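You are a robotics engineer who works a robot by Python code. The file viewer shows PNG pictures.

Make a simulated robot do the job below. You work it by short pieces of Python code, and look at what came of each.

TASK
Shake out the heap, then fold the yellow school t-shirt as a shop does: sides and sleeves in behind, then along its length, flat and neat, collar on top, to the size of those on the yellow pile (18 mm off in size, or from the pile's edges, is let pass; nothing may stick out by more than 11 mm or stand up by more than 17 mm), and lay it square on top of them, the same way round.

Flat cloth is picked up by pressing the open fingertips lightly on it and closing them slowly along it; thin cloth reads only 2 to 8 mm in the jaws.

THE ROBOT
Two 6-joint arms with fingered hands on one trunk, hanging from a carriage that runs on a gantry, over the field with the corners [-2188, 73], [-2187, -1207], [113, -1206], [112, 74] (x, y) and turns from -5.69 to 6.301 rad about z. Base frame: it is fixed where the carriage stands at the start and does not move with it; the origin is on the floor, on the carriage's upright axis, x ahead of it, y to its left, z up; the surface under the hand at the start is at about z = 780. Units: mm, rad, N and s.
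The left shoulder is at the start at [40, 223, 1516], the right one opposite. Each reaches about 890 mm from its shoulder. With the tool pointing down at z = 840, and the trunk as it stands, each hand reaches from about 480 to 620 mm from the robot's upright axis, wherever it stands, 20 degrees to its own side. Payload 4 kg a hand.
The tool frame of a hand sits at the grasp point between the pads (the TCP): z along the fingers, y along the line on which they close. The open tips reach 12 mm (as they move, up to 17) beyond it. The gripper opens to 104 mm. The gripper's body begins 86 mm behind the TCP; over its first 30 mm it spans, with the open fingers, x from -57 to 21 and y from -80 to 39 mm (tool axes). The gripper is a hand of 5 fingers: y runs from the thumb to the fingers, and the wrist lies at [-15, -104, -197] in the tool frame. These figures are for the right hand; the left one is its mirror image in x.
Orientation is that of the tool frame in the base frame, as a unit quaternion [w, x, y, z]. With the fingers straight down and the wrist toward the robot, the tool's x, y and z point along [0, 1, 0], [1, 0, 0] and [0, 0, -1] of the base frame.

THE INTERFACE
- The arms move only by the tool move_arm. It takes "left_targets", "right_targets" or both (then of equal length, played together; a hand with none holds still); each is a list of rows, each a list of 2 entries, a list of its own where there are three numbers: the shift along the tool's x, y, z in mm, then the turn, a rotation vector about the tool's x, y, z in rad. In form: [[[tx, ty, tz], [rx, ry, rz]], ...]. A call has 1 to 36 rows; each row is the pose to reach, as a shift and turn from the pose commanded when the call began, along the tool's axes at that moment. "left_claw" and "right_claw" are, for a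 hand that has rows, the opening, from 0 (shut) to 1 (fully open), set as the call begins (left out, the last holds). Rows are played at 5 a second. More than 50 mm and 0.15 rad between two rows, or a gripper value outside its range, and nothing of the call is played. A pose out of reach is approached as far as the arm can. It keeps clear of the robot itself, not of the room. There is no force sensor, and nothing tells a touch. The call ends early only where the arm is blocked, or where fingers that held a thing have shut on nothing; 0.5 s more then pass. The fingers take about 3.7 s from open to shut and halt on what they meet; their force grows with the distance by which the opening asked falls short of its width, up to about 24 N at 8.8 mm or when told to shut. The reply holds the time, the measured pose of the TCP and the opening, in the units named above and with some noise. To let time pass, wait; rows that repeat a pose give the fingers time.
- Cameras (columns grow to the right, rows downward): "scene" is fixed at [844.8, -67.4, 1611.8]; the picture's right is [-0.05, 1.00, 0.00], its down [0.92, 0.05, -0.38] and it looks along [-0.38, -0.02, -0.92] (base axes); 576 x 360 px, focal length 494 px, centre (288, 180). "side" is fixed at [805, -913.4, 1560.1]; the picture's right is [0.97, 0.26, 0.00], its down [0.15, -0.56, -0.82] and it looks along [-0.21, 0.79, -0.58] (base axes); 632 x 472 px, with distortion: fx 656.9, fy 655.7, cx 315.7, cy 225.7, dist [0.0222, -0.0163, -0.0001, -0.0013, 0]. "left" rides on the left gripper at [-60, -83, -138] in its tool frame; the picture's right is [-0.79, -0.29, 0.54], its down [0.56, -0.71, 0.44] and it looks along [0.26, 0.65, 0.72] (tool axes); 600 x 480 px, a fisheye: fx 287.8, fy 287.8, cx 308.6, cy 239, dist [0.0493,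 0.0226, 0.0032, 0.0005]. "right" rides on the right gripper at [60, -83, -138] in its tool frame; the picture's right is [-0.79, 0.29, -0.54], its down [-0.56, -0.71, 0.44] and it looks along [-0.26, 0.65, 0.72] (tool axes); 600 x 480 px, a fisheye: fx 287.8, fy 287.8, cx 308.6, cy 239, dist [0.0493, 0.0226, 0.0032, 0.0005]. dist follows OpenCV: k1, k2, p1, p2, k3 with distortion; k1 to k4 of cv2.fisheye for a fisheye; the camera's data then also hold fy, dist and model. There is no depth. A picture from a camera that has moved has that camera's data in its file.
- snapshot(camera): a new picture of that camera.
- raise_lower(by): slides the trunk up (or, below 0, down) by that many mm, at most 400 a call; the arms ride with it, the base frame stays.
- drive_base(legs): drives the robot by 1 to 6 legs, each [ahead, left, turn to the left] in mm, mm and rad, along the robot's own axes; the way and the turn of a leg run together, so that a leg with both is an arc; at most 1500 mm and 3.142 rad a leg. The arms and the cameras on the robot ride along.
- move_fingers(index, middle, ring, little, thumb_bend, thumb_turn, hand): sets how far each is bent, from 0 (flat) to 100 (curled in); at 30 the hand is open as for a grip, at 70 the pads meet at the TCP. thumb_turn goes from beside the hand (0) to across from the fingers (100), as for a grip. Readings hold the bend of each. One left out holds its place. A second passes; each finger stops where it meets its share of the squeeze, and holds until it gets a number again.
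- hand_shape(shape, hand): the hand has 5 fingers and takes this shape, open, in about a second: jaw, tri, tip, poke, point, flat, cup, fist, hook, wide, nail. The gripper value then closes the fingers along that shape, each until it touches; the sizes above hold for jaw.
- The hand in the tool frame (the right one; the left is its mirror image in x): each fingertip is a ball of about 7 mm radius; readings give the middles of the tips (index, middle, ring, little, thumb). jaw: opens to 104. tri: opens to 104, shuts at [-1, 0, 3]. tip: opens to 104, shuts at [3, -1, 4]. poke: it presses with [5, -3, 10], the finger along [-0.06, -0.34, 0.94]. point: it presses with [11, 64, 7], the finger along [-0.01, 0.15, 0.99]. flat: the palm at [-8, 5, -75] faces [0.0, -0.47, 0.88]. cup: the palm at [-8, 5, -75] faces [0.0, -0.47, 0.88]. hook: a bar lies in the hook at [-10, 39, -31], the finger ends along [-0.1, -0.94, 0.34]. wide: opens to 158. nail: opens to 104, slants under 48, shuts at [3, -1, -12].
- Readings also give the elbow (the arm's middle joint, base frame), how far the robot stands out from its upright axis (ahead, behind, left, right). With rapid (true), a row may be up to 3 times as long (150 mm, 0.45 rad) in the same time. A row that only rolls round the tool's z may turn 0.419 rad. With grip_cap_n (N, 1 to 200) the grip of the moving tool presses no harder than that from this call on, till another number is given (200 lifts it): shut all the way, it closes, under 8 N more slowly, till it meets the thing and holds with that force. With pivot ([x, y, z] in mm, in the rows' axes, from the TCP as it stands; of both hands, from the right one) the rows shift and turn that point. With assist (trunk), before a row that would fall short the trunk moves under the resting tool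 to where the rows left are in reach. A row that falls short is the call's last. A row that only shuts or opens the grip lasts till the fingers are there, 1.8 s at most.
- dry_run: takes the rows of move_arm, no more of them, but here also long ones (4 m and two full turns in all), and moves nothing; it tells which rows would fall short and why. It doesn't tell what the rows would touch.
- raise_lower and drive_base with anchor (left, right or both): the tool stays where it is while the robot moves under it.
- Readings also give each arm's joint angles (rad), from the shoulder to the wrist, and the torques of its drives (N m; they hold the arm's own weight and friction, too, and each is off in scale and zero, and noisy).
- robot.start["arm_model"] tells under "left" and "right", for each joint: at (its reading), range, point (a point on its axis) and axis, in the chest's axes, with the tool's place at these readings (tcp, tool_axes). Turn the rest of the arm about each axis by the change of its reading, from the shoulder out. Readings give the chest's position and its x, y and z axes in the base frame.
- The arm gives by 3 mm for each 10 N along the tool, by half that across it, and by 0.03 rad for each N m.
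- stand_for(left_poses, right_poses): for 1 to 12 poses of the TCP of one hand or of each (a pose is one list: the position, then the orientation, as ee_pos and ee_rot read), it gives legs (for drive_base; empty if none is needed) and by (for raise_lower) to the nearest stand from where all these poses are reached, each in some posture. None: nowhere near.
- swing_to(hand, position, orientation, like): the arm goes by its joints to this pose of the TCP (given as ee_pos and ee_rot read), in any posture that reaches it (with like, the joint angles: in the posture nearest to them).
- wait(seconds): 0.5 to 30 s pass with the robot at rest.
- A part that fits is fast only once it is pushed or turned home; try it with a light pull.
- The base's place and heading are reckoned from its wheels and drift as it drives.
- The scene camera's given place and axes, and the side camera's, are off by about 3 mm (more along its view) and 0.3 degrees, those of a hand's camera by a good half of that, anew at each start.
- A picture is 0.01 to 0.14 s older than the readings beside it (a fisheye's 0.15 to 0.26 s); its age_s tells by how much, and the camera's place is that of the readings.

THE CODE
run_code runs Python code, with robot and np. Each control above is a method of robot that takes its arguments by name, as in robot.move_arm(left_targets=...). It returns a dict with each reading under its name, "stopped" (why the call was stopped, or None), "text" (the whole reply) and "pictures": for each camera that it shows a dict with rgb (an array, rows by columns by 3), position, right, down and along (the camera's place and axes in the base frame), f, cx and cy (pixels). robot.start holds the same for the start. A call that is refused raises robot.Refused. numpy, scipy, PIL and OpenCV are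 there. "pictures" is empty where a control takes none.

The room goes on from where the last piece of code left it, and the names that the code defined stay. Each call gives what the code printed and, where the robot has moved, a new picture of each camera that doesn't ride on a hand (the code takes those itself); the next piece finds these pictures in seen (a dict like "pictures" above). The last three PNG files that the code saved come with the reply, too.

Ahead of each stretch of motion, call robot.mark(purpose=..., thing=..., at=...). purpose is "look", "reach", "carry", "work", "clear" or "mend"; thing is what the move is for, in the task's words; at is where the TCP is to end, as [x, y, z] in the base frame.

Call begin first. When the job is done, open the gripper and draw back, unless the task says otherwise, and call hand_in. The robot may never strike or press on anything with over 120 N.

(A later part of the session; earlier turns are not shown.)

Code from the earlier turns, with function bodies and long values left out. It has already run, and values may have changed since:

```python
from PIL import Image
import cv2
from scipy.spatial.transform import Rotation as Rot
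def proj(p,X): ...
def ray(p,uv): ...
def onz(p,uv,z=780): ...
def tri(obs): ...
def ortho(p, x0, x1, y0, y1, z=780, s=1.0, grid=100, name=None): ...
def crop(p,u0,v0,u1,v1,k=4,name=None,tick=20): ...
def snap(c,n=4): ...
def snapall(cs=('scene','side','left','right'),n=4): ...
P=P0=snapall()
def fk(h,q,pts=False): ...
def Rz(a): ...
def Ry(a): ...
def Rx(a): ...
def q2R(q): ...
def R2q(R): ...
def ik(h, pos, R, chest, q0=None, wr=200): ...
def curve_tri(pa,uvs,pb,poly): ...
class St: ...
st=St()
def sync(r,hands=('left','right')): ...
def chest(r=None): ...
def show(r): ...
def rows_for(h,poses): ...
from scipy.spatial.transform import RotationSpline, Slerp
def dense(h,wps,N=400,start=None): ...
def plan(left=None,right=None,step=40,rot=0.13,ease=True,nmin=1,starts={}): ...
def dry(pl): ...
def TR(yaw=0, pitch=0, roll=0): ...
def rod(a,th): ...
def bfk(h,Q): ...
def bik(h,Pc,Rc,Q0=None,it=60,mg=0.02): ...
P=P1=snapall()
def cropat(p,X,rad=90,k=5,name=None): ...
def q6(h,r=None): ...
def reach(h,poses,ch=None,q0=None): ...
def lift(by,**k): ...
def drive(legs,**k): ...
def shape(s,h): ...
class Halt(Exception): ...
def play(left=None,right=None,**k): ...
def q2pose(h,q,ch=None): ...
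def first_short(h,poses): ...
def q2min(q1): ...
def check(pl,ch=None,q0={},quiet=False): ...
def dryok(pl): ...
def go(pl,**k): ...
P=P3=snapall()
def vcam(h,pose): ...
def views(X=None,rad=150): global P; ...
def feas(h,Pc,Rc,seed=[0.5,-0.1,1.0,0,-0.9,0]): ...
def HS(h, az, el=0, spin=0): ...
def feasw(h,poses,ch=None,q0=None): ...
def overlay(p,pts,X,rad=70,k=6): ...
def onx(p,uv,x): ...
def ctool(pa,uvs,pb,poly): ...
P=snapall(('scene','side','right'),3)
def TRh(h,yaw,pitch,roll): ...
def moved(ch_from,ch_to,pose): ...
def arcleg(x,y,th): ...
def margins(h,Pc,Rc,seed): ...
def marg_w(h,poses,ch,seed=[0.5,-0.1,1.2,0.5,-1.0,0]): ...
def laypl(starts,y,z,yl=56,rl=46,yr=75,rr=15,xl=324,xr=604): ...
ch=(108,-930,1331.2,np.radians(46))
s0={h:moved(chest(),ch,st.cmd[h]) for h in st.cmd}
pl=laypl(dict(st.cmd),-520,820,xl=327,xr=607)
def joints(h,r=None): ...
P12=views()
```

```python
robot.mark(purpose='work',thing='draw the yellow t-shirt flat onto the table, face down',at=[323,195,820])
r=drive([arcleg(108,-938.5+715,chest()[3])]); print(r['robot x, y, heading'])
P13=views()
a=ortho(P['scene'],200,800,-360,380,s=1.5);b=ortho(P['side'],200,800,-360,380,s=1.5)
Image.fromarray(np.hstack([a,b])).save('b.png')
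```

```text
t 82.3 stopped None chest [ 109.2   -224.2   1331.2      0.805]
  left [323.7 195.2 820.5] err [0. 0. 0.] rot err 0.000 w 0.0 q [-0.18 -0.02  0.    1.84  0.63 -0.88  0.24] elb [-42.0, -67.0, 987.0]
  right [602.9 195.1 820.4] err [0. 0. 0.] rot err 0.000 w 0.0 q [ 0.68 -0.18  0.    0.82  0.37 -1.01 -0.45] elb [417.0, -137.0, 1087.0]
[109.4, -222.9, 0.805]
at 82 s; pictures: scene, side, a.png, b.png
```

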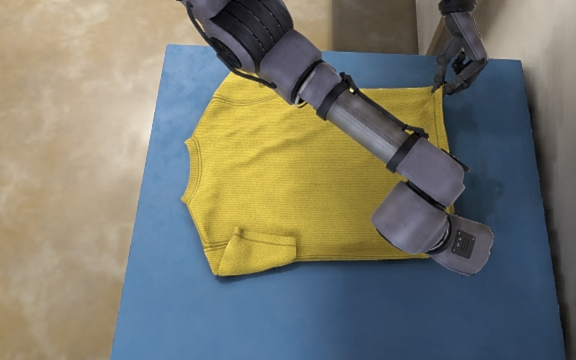

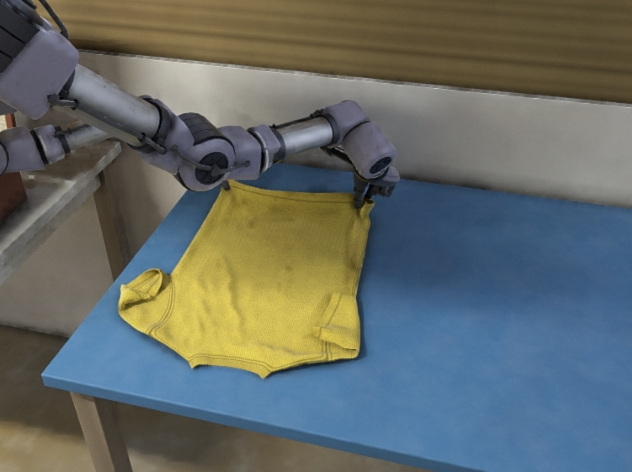

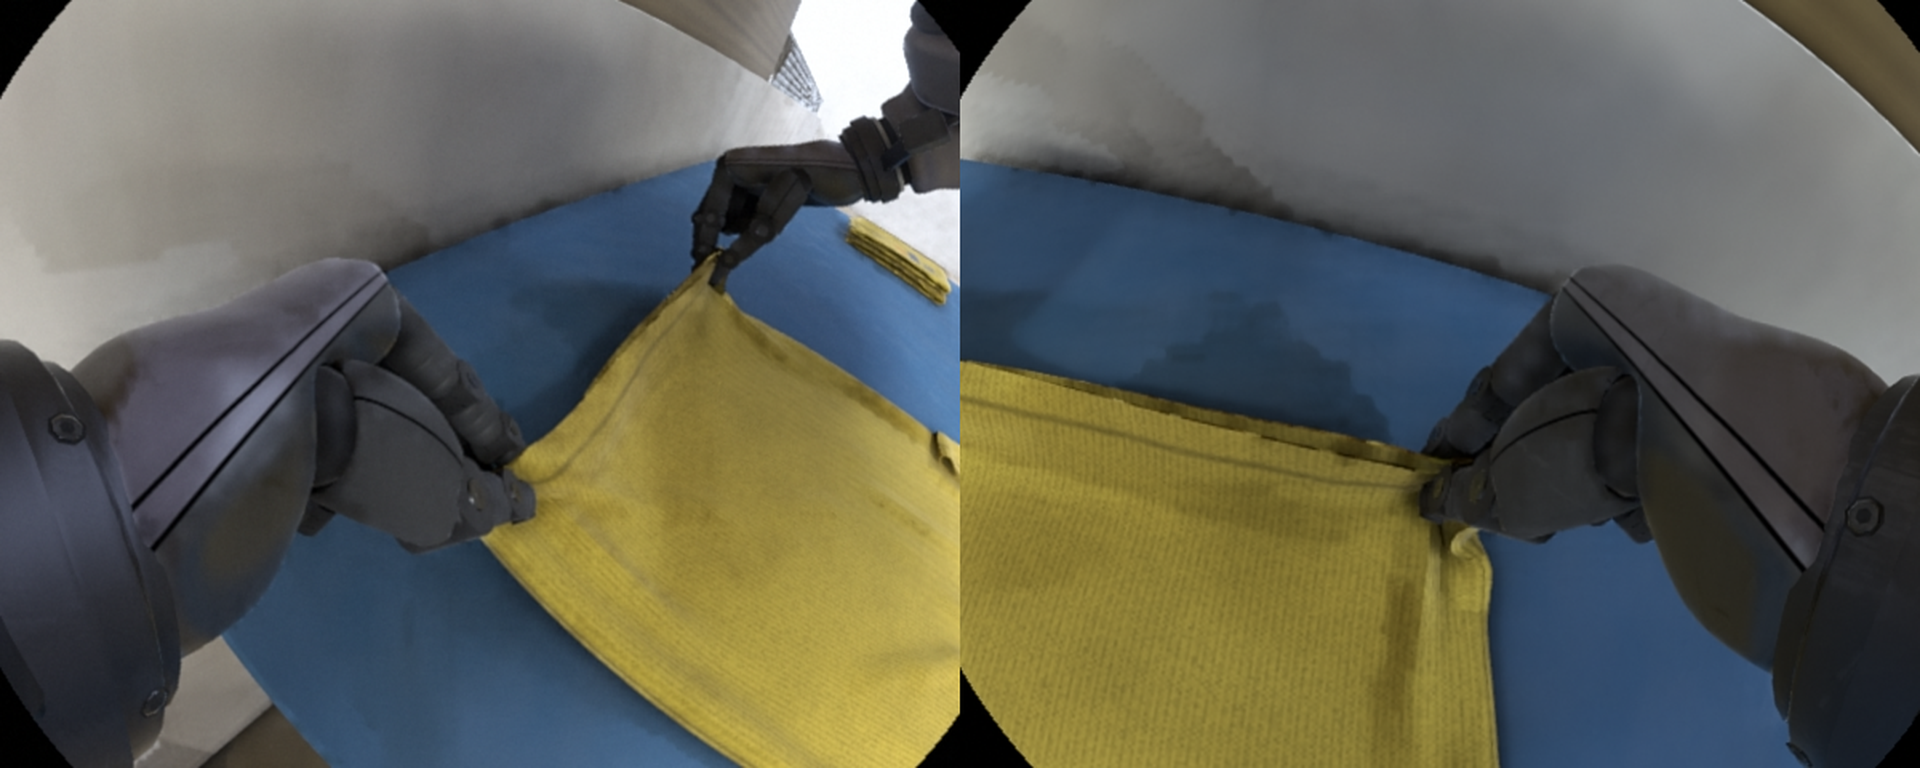

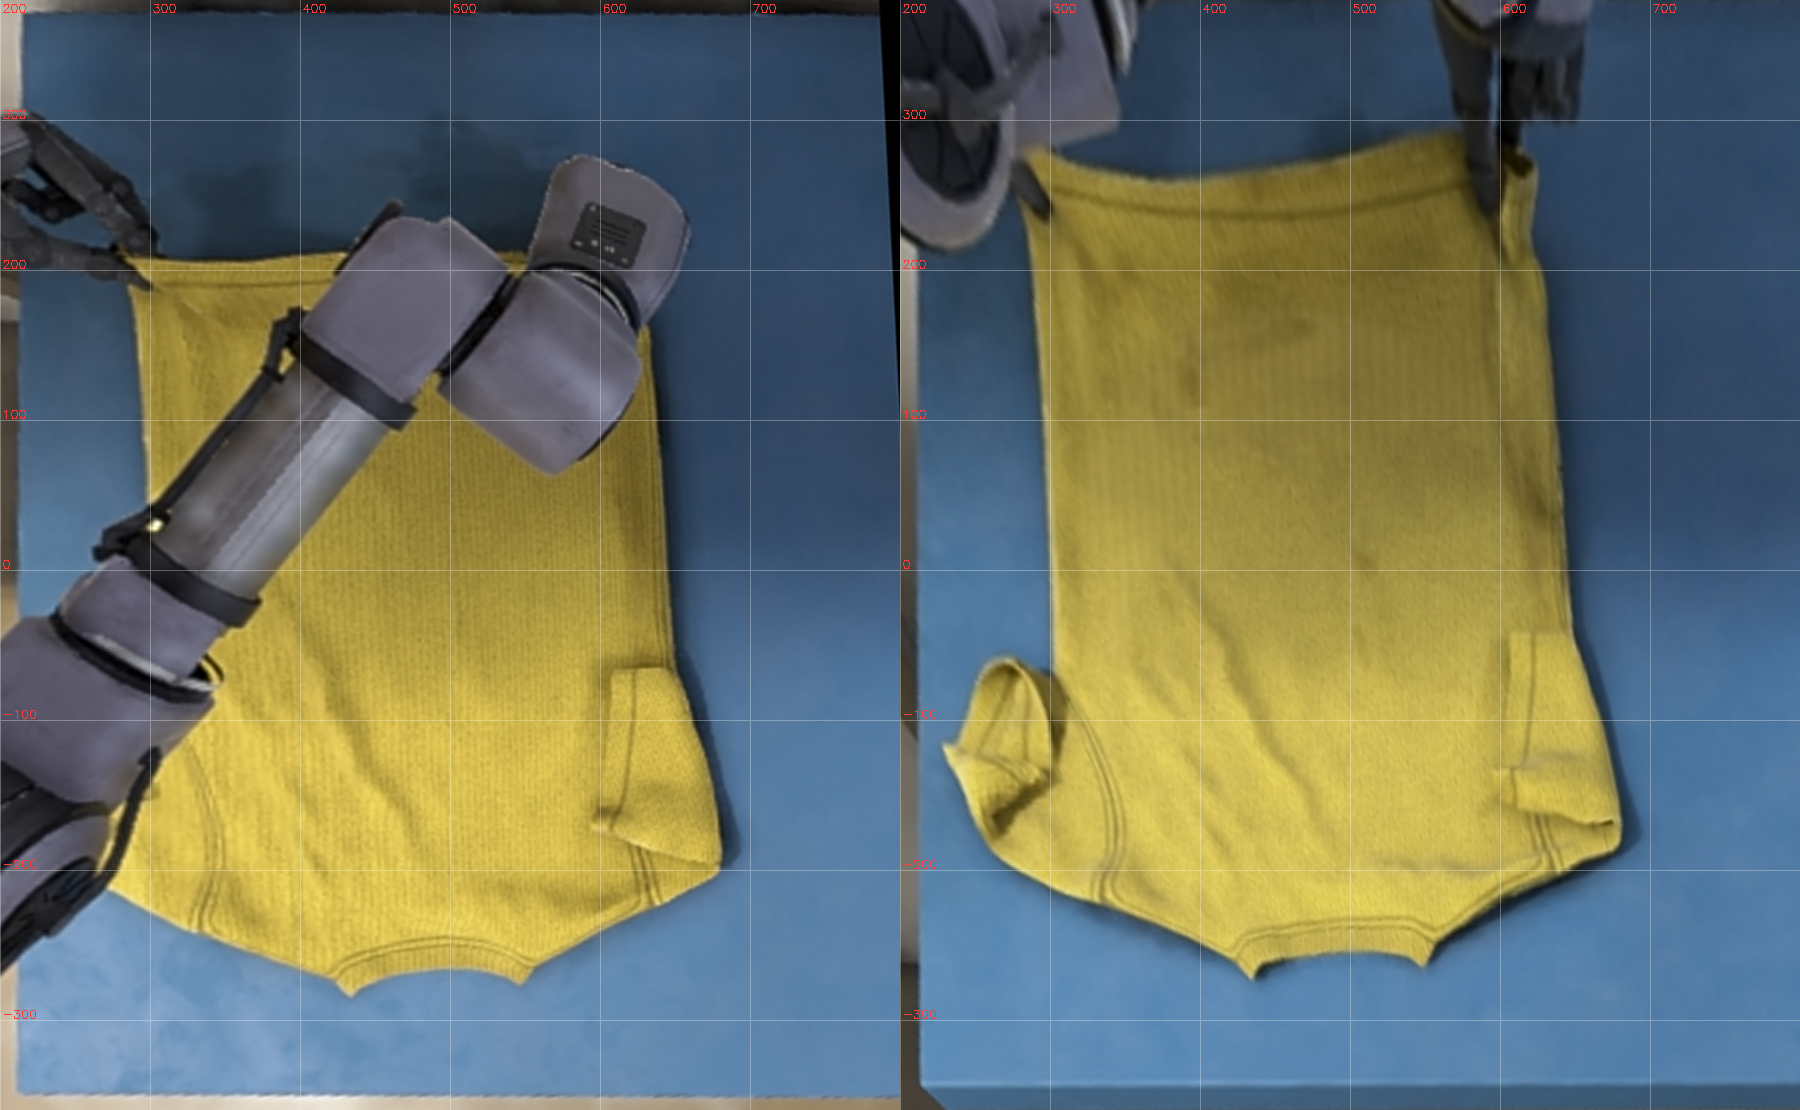

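```python
L0,R0=st.cmd['left'],st.cmd['right']
pl=plan(left=[((326,203,803),L0[1])],right=[((607,203,803),R0[1])],step=9)
robot.mark(purpose='carry',thing='hem of the yellow t-shirt onto the table',at=[326,203,803])
go(pl)
pl=plan(left=[((322,226,808),L0[1]),((305,240,860),L0[1])],right=[((607,222,809),R0[1]),((612,232,865),R0[1])],step=14)
check(pl); print(dryok(pl))
```

```text
left n 4 maxerr 0.0  body 0.18@0 lim 0.39 |q5| 0.84 dq 0.03 elb y<-57 z>987 wr y<202 z>929 end [-0.15  0.    1.76  0.67 -0.84  0.2 ]
right n 4 maxerr 0.0  body 0.15@0 lim 0.22 |q5| 0.89 dq 0.08 elb y<-123 z>1090 wr y<85 z>990 end [ 0.77 -0.17  0.6   0.42 -0.89 -0.51]
t 84.2 stopped None chest [ 109.2   -224.1   1331.2      0.805]
  left [325.6 202.3 802.7] err [-0.4 -0.7 -0.3] rot err 0.002 w 0.0 q [-0.15  0.    0.    1.76  0.67 -0.84  0.2 ] elb [-39.0, -57.0, 987.0]
  right [606.4 202.7 803.3] err [-0.6 -0.3  0.3] rot err 0.000 w 0.0 q [ 0.76 -0.18  0.    0.62  0.42 -0.9  -0.51] elb [432.0, -124.0, 1107.0]
left n 7 maxerr 0.0  body 0.21@0 lim 0.42 |q5| 0.84 dq 0.04 elb y<-20 z>986 wr y<239 z>930 end [-0.14  0.14  1.9   0.7  -0.94  0.36]
right n 7 maxerr 0.0  body 0.17@6 lim 0.19 |q5| 0.79 dq 0.17 elb y<-100 z>1119 wr y<114 z>990 end [ 0.82 -0.21  0.69  0.35 -1.01 -0.41]
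True
at 84 s; pictures: scene, side
```

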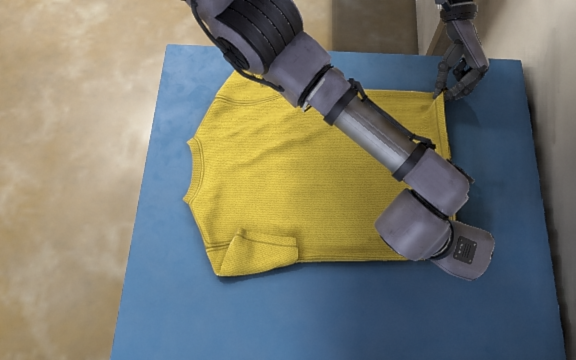

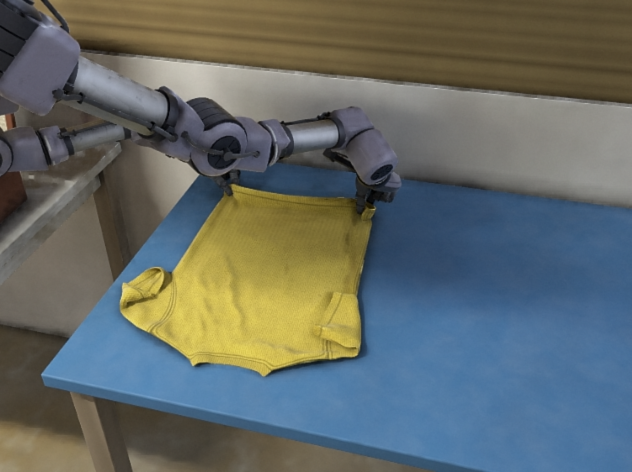

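```python
robot.mark(purpose='clear',thing='hem of the yellow t-shirt',at=[305,240,900])
play(left=[st.cmd['left']],right=[st.cmd['right']],lc=0.45,rc=0.45,quiet=True)
pl=plan(left=[((322,218,815),L0[1]),((305,225,900),L0[1])],right=[((607,215,816),R0[1]),((612,215,905),R0[1])],step=22)
go(pl)
P14=views()
def orthos(cs=('scene','side'),z=786,box=(200,800,-360,380),s=1.5,name='b.png',grid=50):
    Image.fromarray(np.hstack([ortho(P[c],*box,z=z,s=s,grid=grid) for c in cs])).save(name)
orthos()
```

```text
left n 6 maxerr 0.0  body 0.21@0 lim 0.42 |q5| 0.85 dq 0.07 elb y<-32 z>986 wr y<224 z>934 end [-0.16  0.11  2.05  0.63 -1.04  0.44]
right n 6 maxerr 0.0  body 0.13@5 lim 0.19 |q5| 0.87 dq 0.13 elb y<-114 z>1101 wr y<97 z>994 end [ 0.73 -0.21  0.99  0.31 -1.21 -0.35]
t 87.1 stopped None chest [ 109.2   -224.1   1331.2      0.805]
  left [305.  223.6 899.6] err [ 0.  -1.4 -0.4] rot err 0.003 w 47.1 q [-0.16  0.11  0.    2.05  0.63 -1.04  0.44] elb [-68.0, -33.0, 989.0]
  right [611.9 215.  904.6] err [-0.1  0.  -0.4] rot err 0.002 w 45.6 q [ 0.73 -0.21  0.    0.99  0.31 -1.21 -0.35] elb [417.0, -122.0, 1101.0]
at 87 s; pictures: scene, side, a.png, b.png
```

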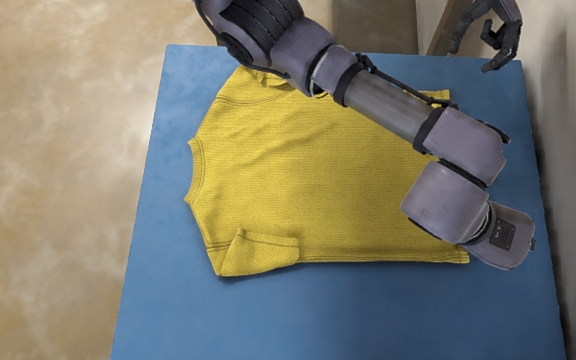

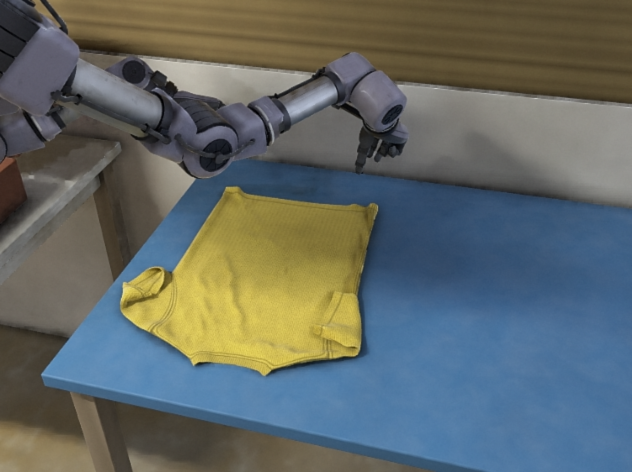

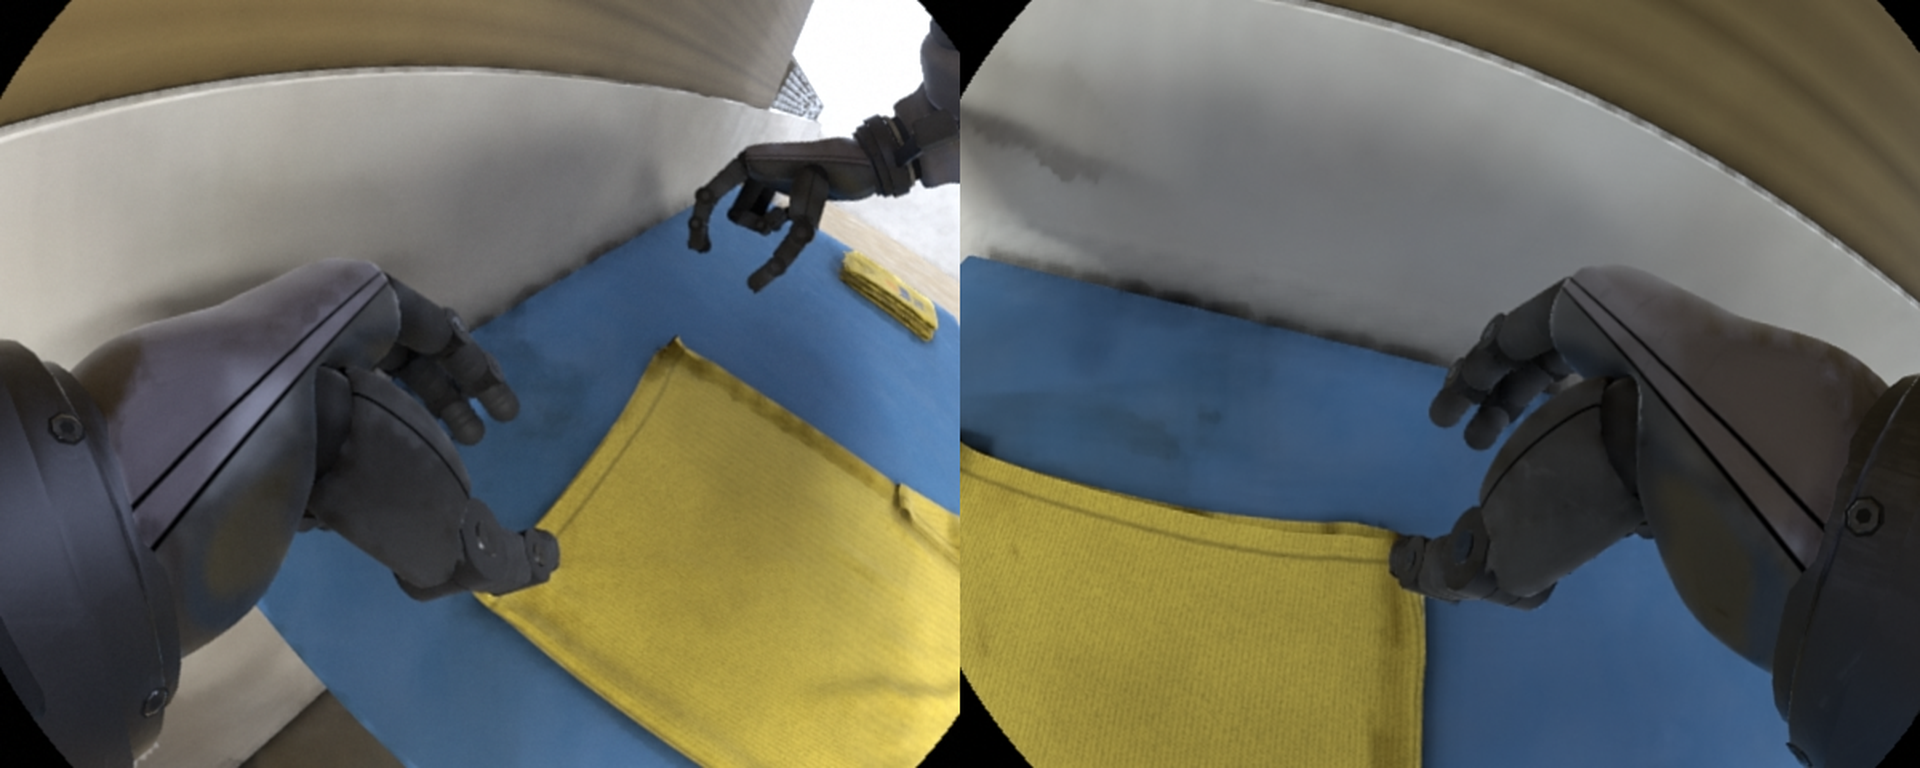

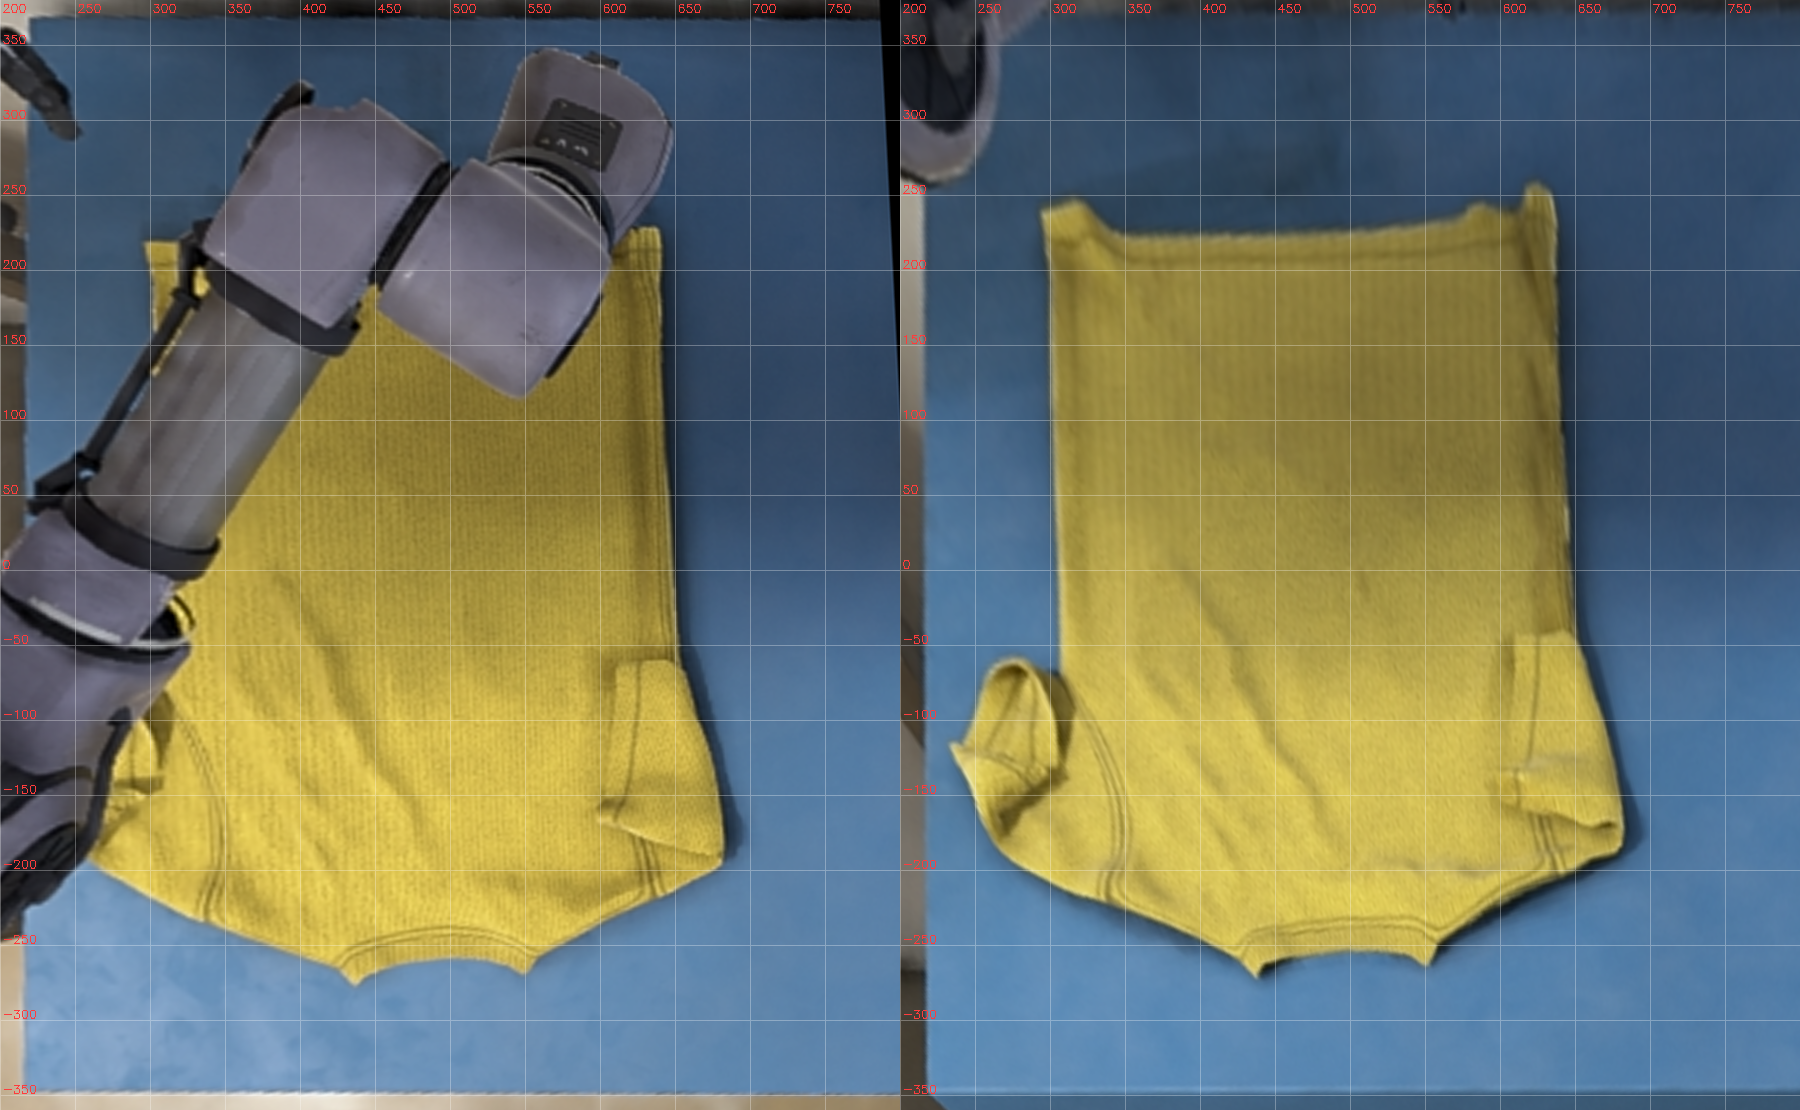

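```python
VS=[('P0l',P0['left']),('P0r',P0['right']),('P1l',P1['left']),('P1r',P1['right']),('P3l',P3['left']),('P12l',P12['left']),('P12r',P12['right']),('P14l',P14['left'])]
ims=[]
for n,p in VS:
    im=cropat(p,(1305,-70,810),60,4).copy(); cv2.putText(im,n,(400,470),0,0.7,(255,255,255),2); ims.append(im)
Image.fromarray(np.vstack([np.hstack(ims[:4]),np.hstack(ims[4:])])).save('a.png')
Image.fromarray(np.hstack([ortho(p,1170,1450,-230,100,z=813,s=1.7,grid=50) for n,p in VS[:4]])).save('b.png')
```

```text
at 87 s; pictures: a.png, b.png
```

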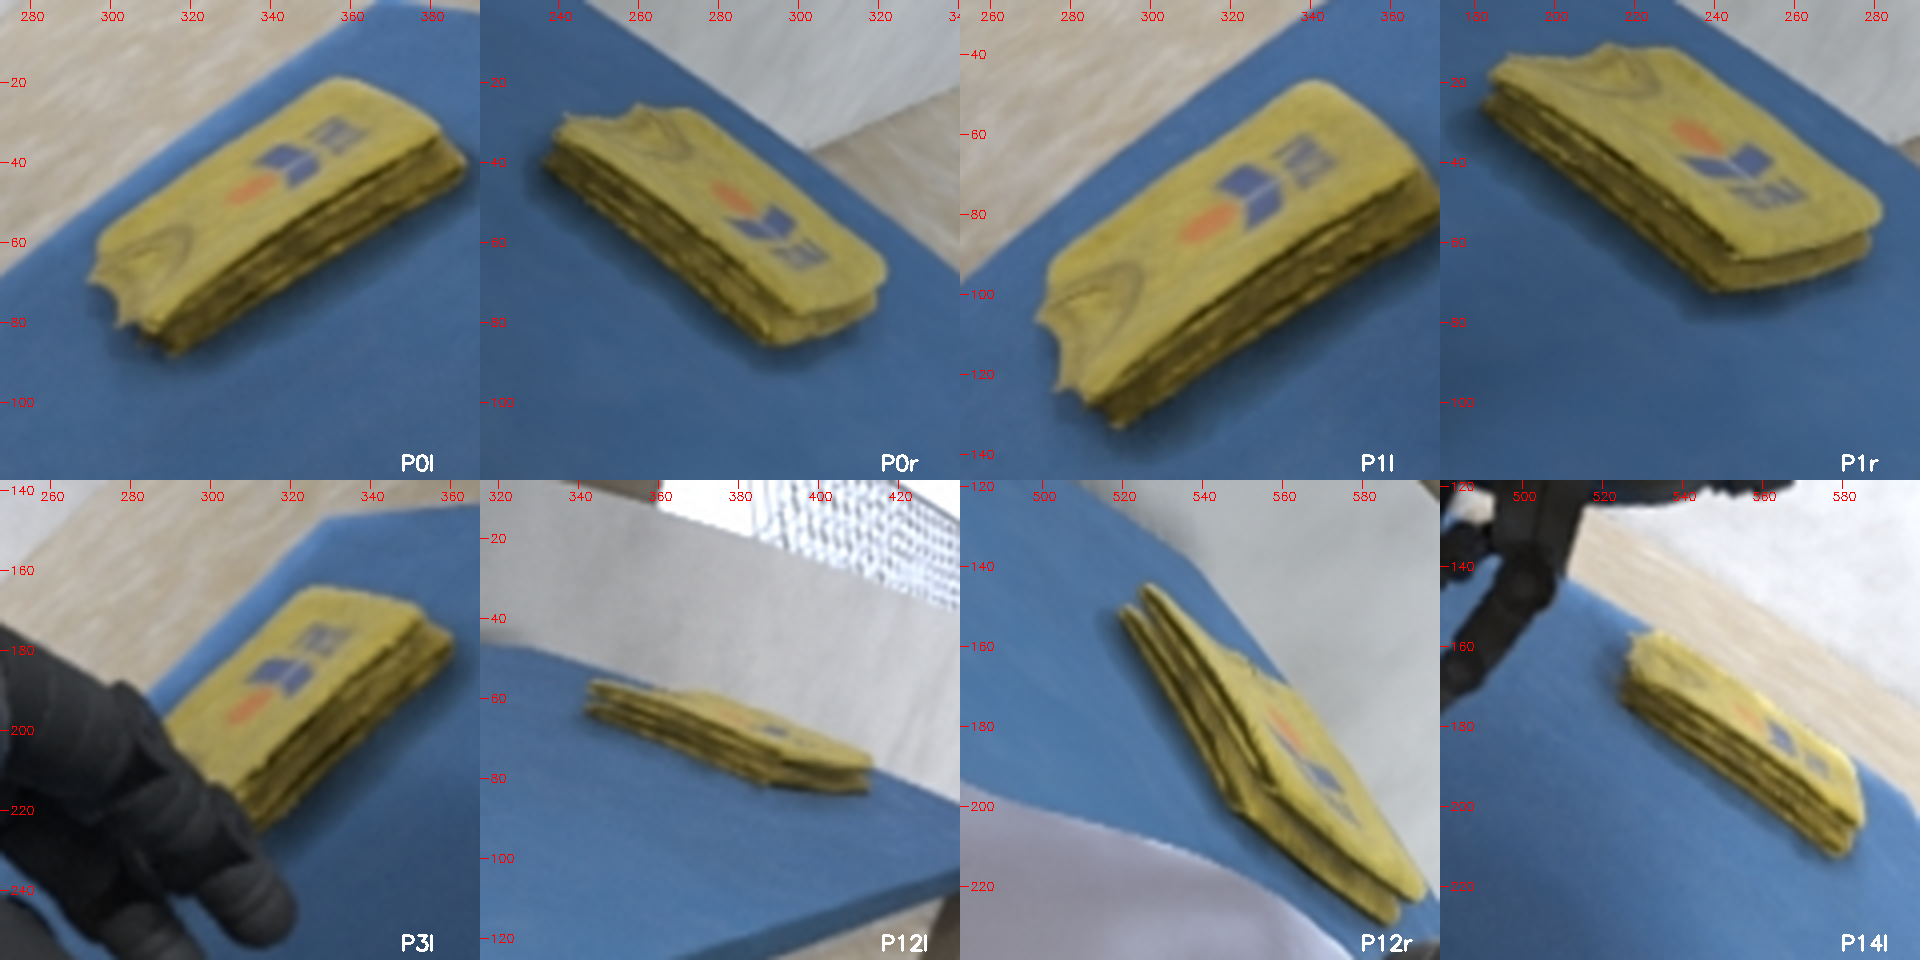

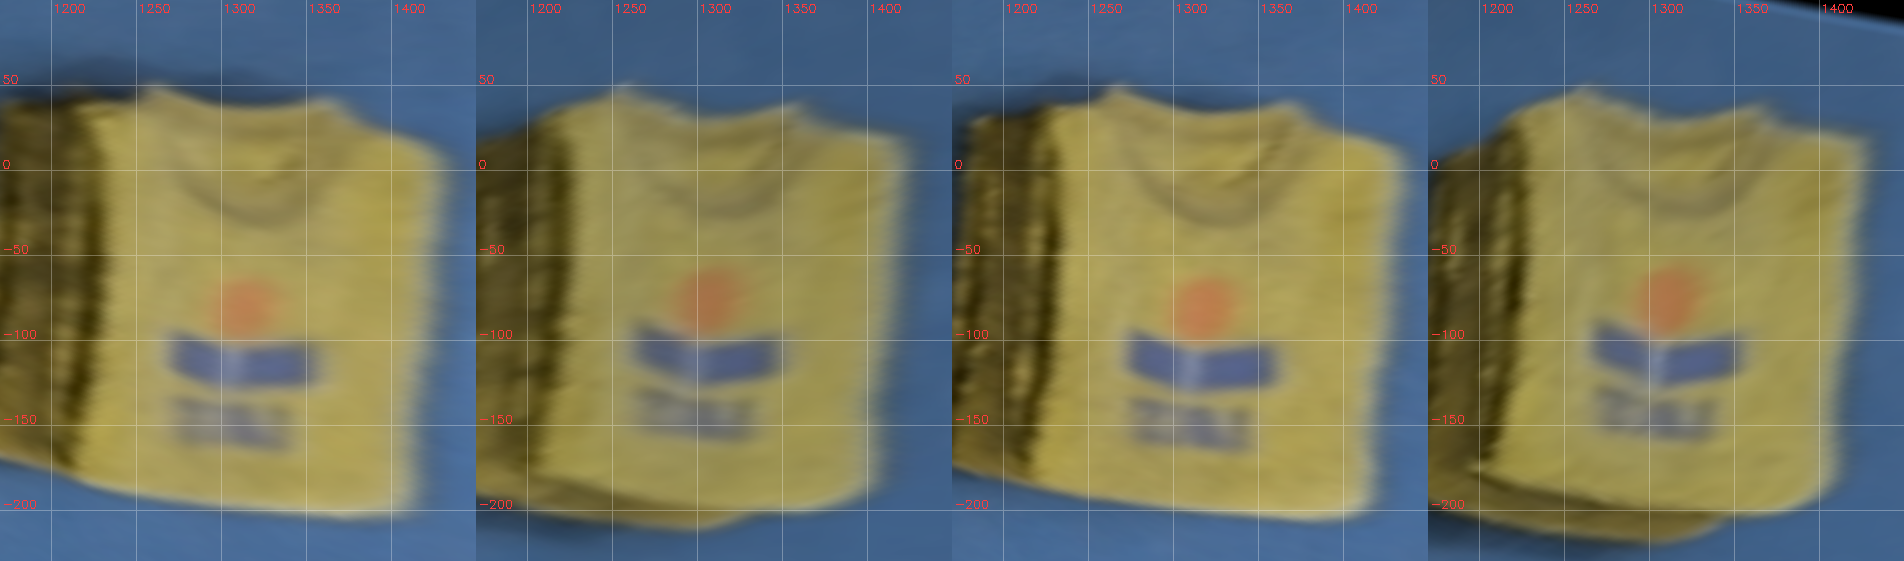

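```python
chT=(30,30,1331.2,0.0)
tl=(np.array([585,205,895.]),TRh('left',-10,0,18)); tr=(np.array([600,-135,895.]),TRh('right',10,0,18))
pl=plan(left=[moved(chT,chest(),(np.array([545,205,895.]),tl[1]))],right=[moved(chT,chest(),tr)])
print(pl['left'][-1][0],pl['right'][-1][0])
check(pl)
# wall clearance along the arc
leg=arcleg(30,30,0.0); c=chest()
T,A,ps,_=bfk('left',st.qend['left'][None]); pts=np.vstack([ps[0][[2,4]],T])
for t in np.linspace(0,1,6):
    d=leg[2]*t; v=Rz(c[3])@Rz(d/2)@np.array([leg[0],leg[1],0])*t*(np.sinc(d/2/np.pi))
    W=pts@Rz(c[3]+d).T+np.array(c[:3])+v; print(round(t,1),(np.array(c[:2])+v[:2]).round(),W[:,1].round())
```

```text
[340.188 268.337 895.   ] [623.32   72.221 895.   ]
left n 6 maxerr 0.0  body 0.14@5 lim 0.35 |q5| 1.08 dq 0.10 elb y<8 z>987 wr y<268 z>1032 end [ 0.16 -0.05  1.85  0.32 -1.39 -0.03]
right n 6 maxerr 0.0  body 0.10@2 lim 0.20 |q5| 1.24 dq 0.16 elb y<-133 z>1014 wr y<81 z>1078 end [ 0.31 -0.07  1.64  0.3  -1.34 -0.05]
0.0 [ 109. -224.] [  8. 268. 268.]
0.2 [  77. -180.] [ 59. 289. 269.]
0.4 [  53. -131.] [109. 303. 263.]
0.6 [ 37. -79.] [156. 309. 250.]
0.8 [ 29. -25.] [199. 307. 231.]
1.0 [30. 30.] [236. 297. 205.]
at 87 s; pictures: none, as the robot has not moved
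```

```python
robot.mark(purpose='reach',thing='far side and sleeve of the yellow t-shirt',at=[600,-135,895])
go(pl); r=drive([arcleg(30,30,0.0)]); print(r['stands out'])
P15=views()
orthos(('scene','side'))
Image.fromarray(np.hstack([ortho(P[c],200,800,-360,380,z=786,s=1.5,grid=50) for c in ('left','right')])).save('c.png')
```

```text
left n 6 maxerr 0.0  body 0.14@5 lim 0.35 |q5| 1.08 dq 0.10 elb y<8 z>987 wr y<268 z>1032 end [ 0.16 -0.05  1.85  0.32 -1.39 -0.03]
right n 6 maxerr 0.0  body 0.10@2 lim 0.20 |q5| 1.24 dq 0.16 elb y<-133 z>1014 wr y<81 z>1078 end [ 0.31 -0.07  1.64  0.3  -1.34 -0.05]
t 88.9 stopped None chest [ 109.2   -223.9   1331.2      0.805]
  left [340.5 267.5 894.8] err [ 0.3 -0.8 -0.2] rot err 0.001 w 47.1 q [ 0.16 -0.05  0.    1.85  0.31 -1.39 -0.04] elb [47.0, 6.1, 996.0]
  right [623.2  72.1 895.2] err [-0.1 -0.1  0.2] rot err 0.004 w 45.6 q [ 0.31 -0.07  0.    1.64  0.3  -1.34 -0.05] elb [374.0, -237.0, 1014.0]
t 91.4 stopped None chest [  29.8     30.9   1331.2      0.003]
  left [543.7 207.  894.9] err [0. 0. 0.] rot err 0.000 w 47.1 q [ 0.15 -0.05  0.    1.85  0.31 -1.39 -0.03] elb [152.0, 236.0, 996.0]
  right [ 600.4 -132.2  895.4] err [0. 0. 0.] rot err 0.000 w 45.6 q [ 0.31 -0.07  0.    1.64  0.3  -1.34 -0.05] elb [204.0, -168.0, 1014.0]
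[640.0, 90.0, 310.0, 300.0]
at 91 s; pictures: scene, side, a.png, b.png, c.png
```

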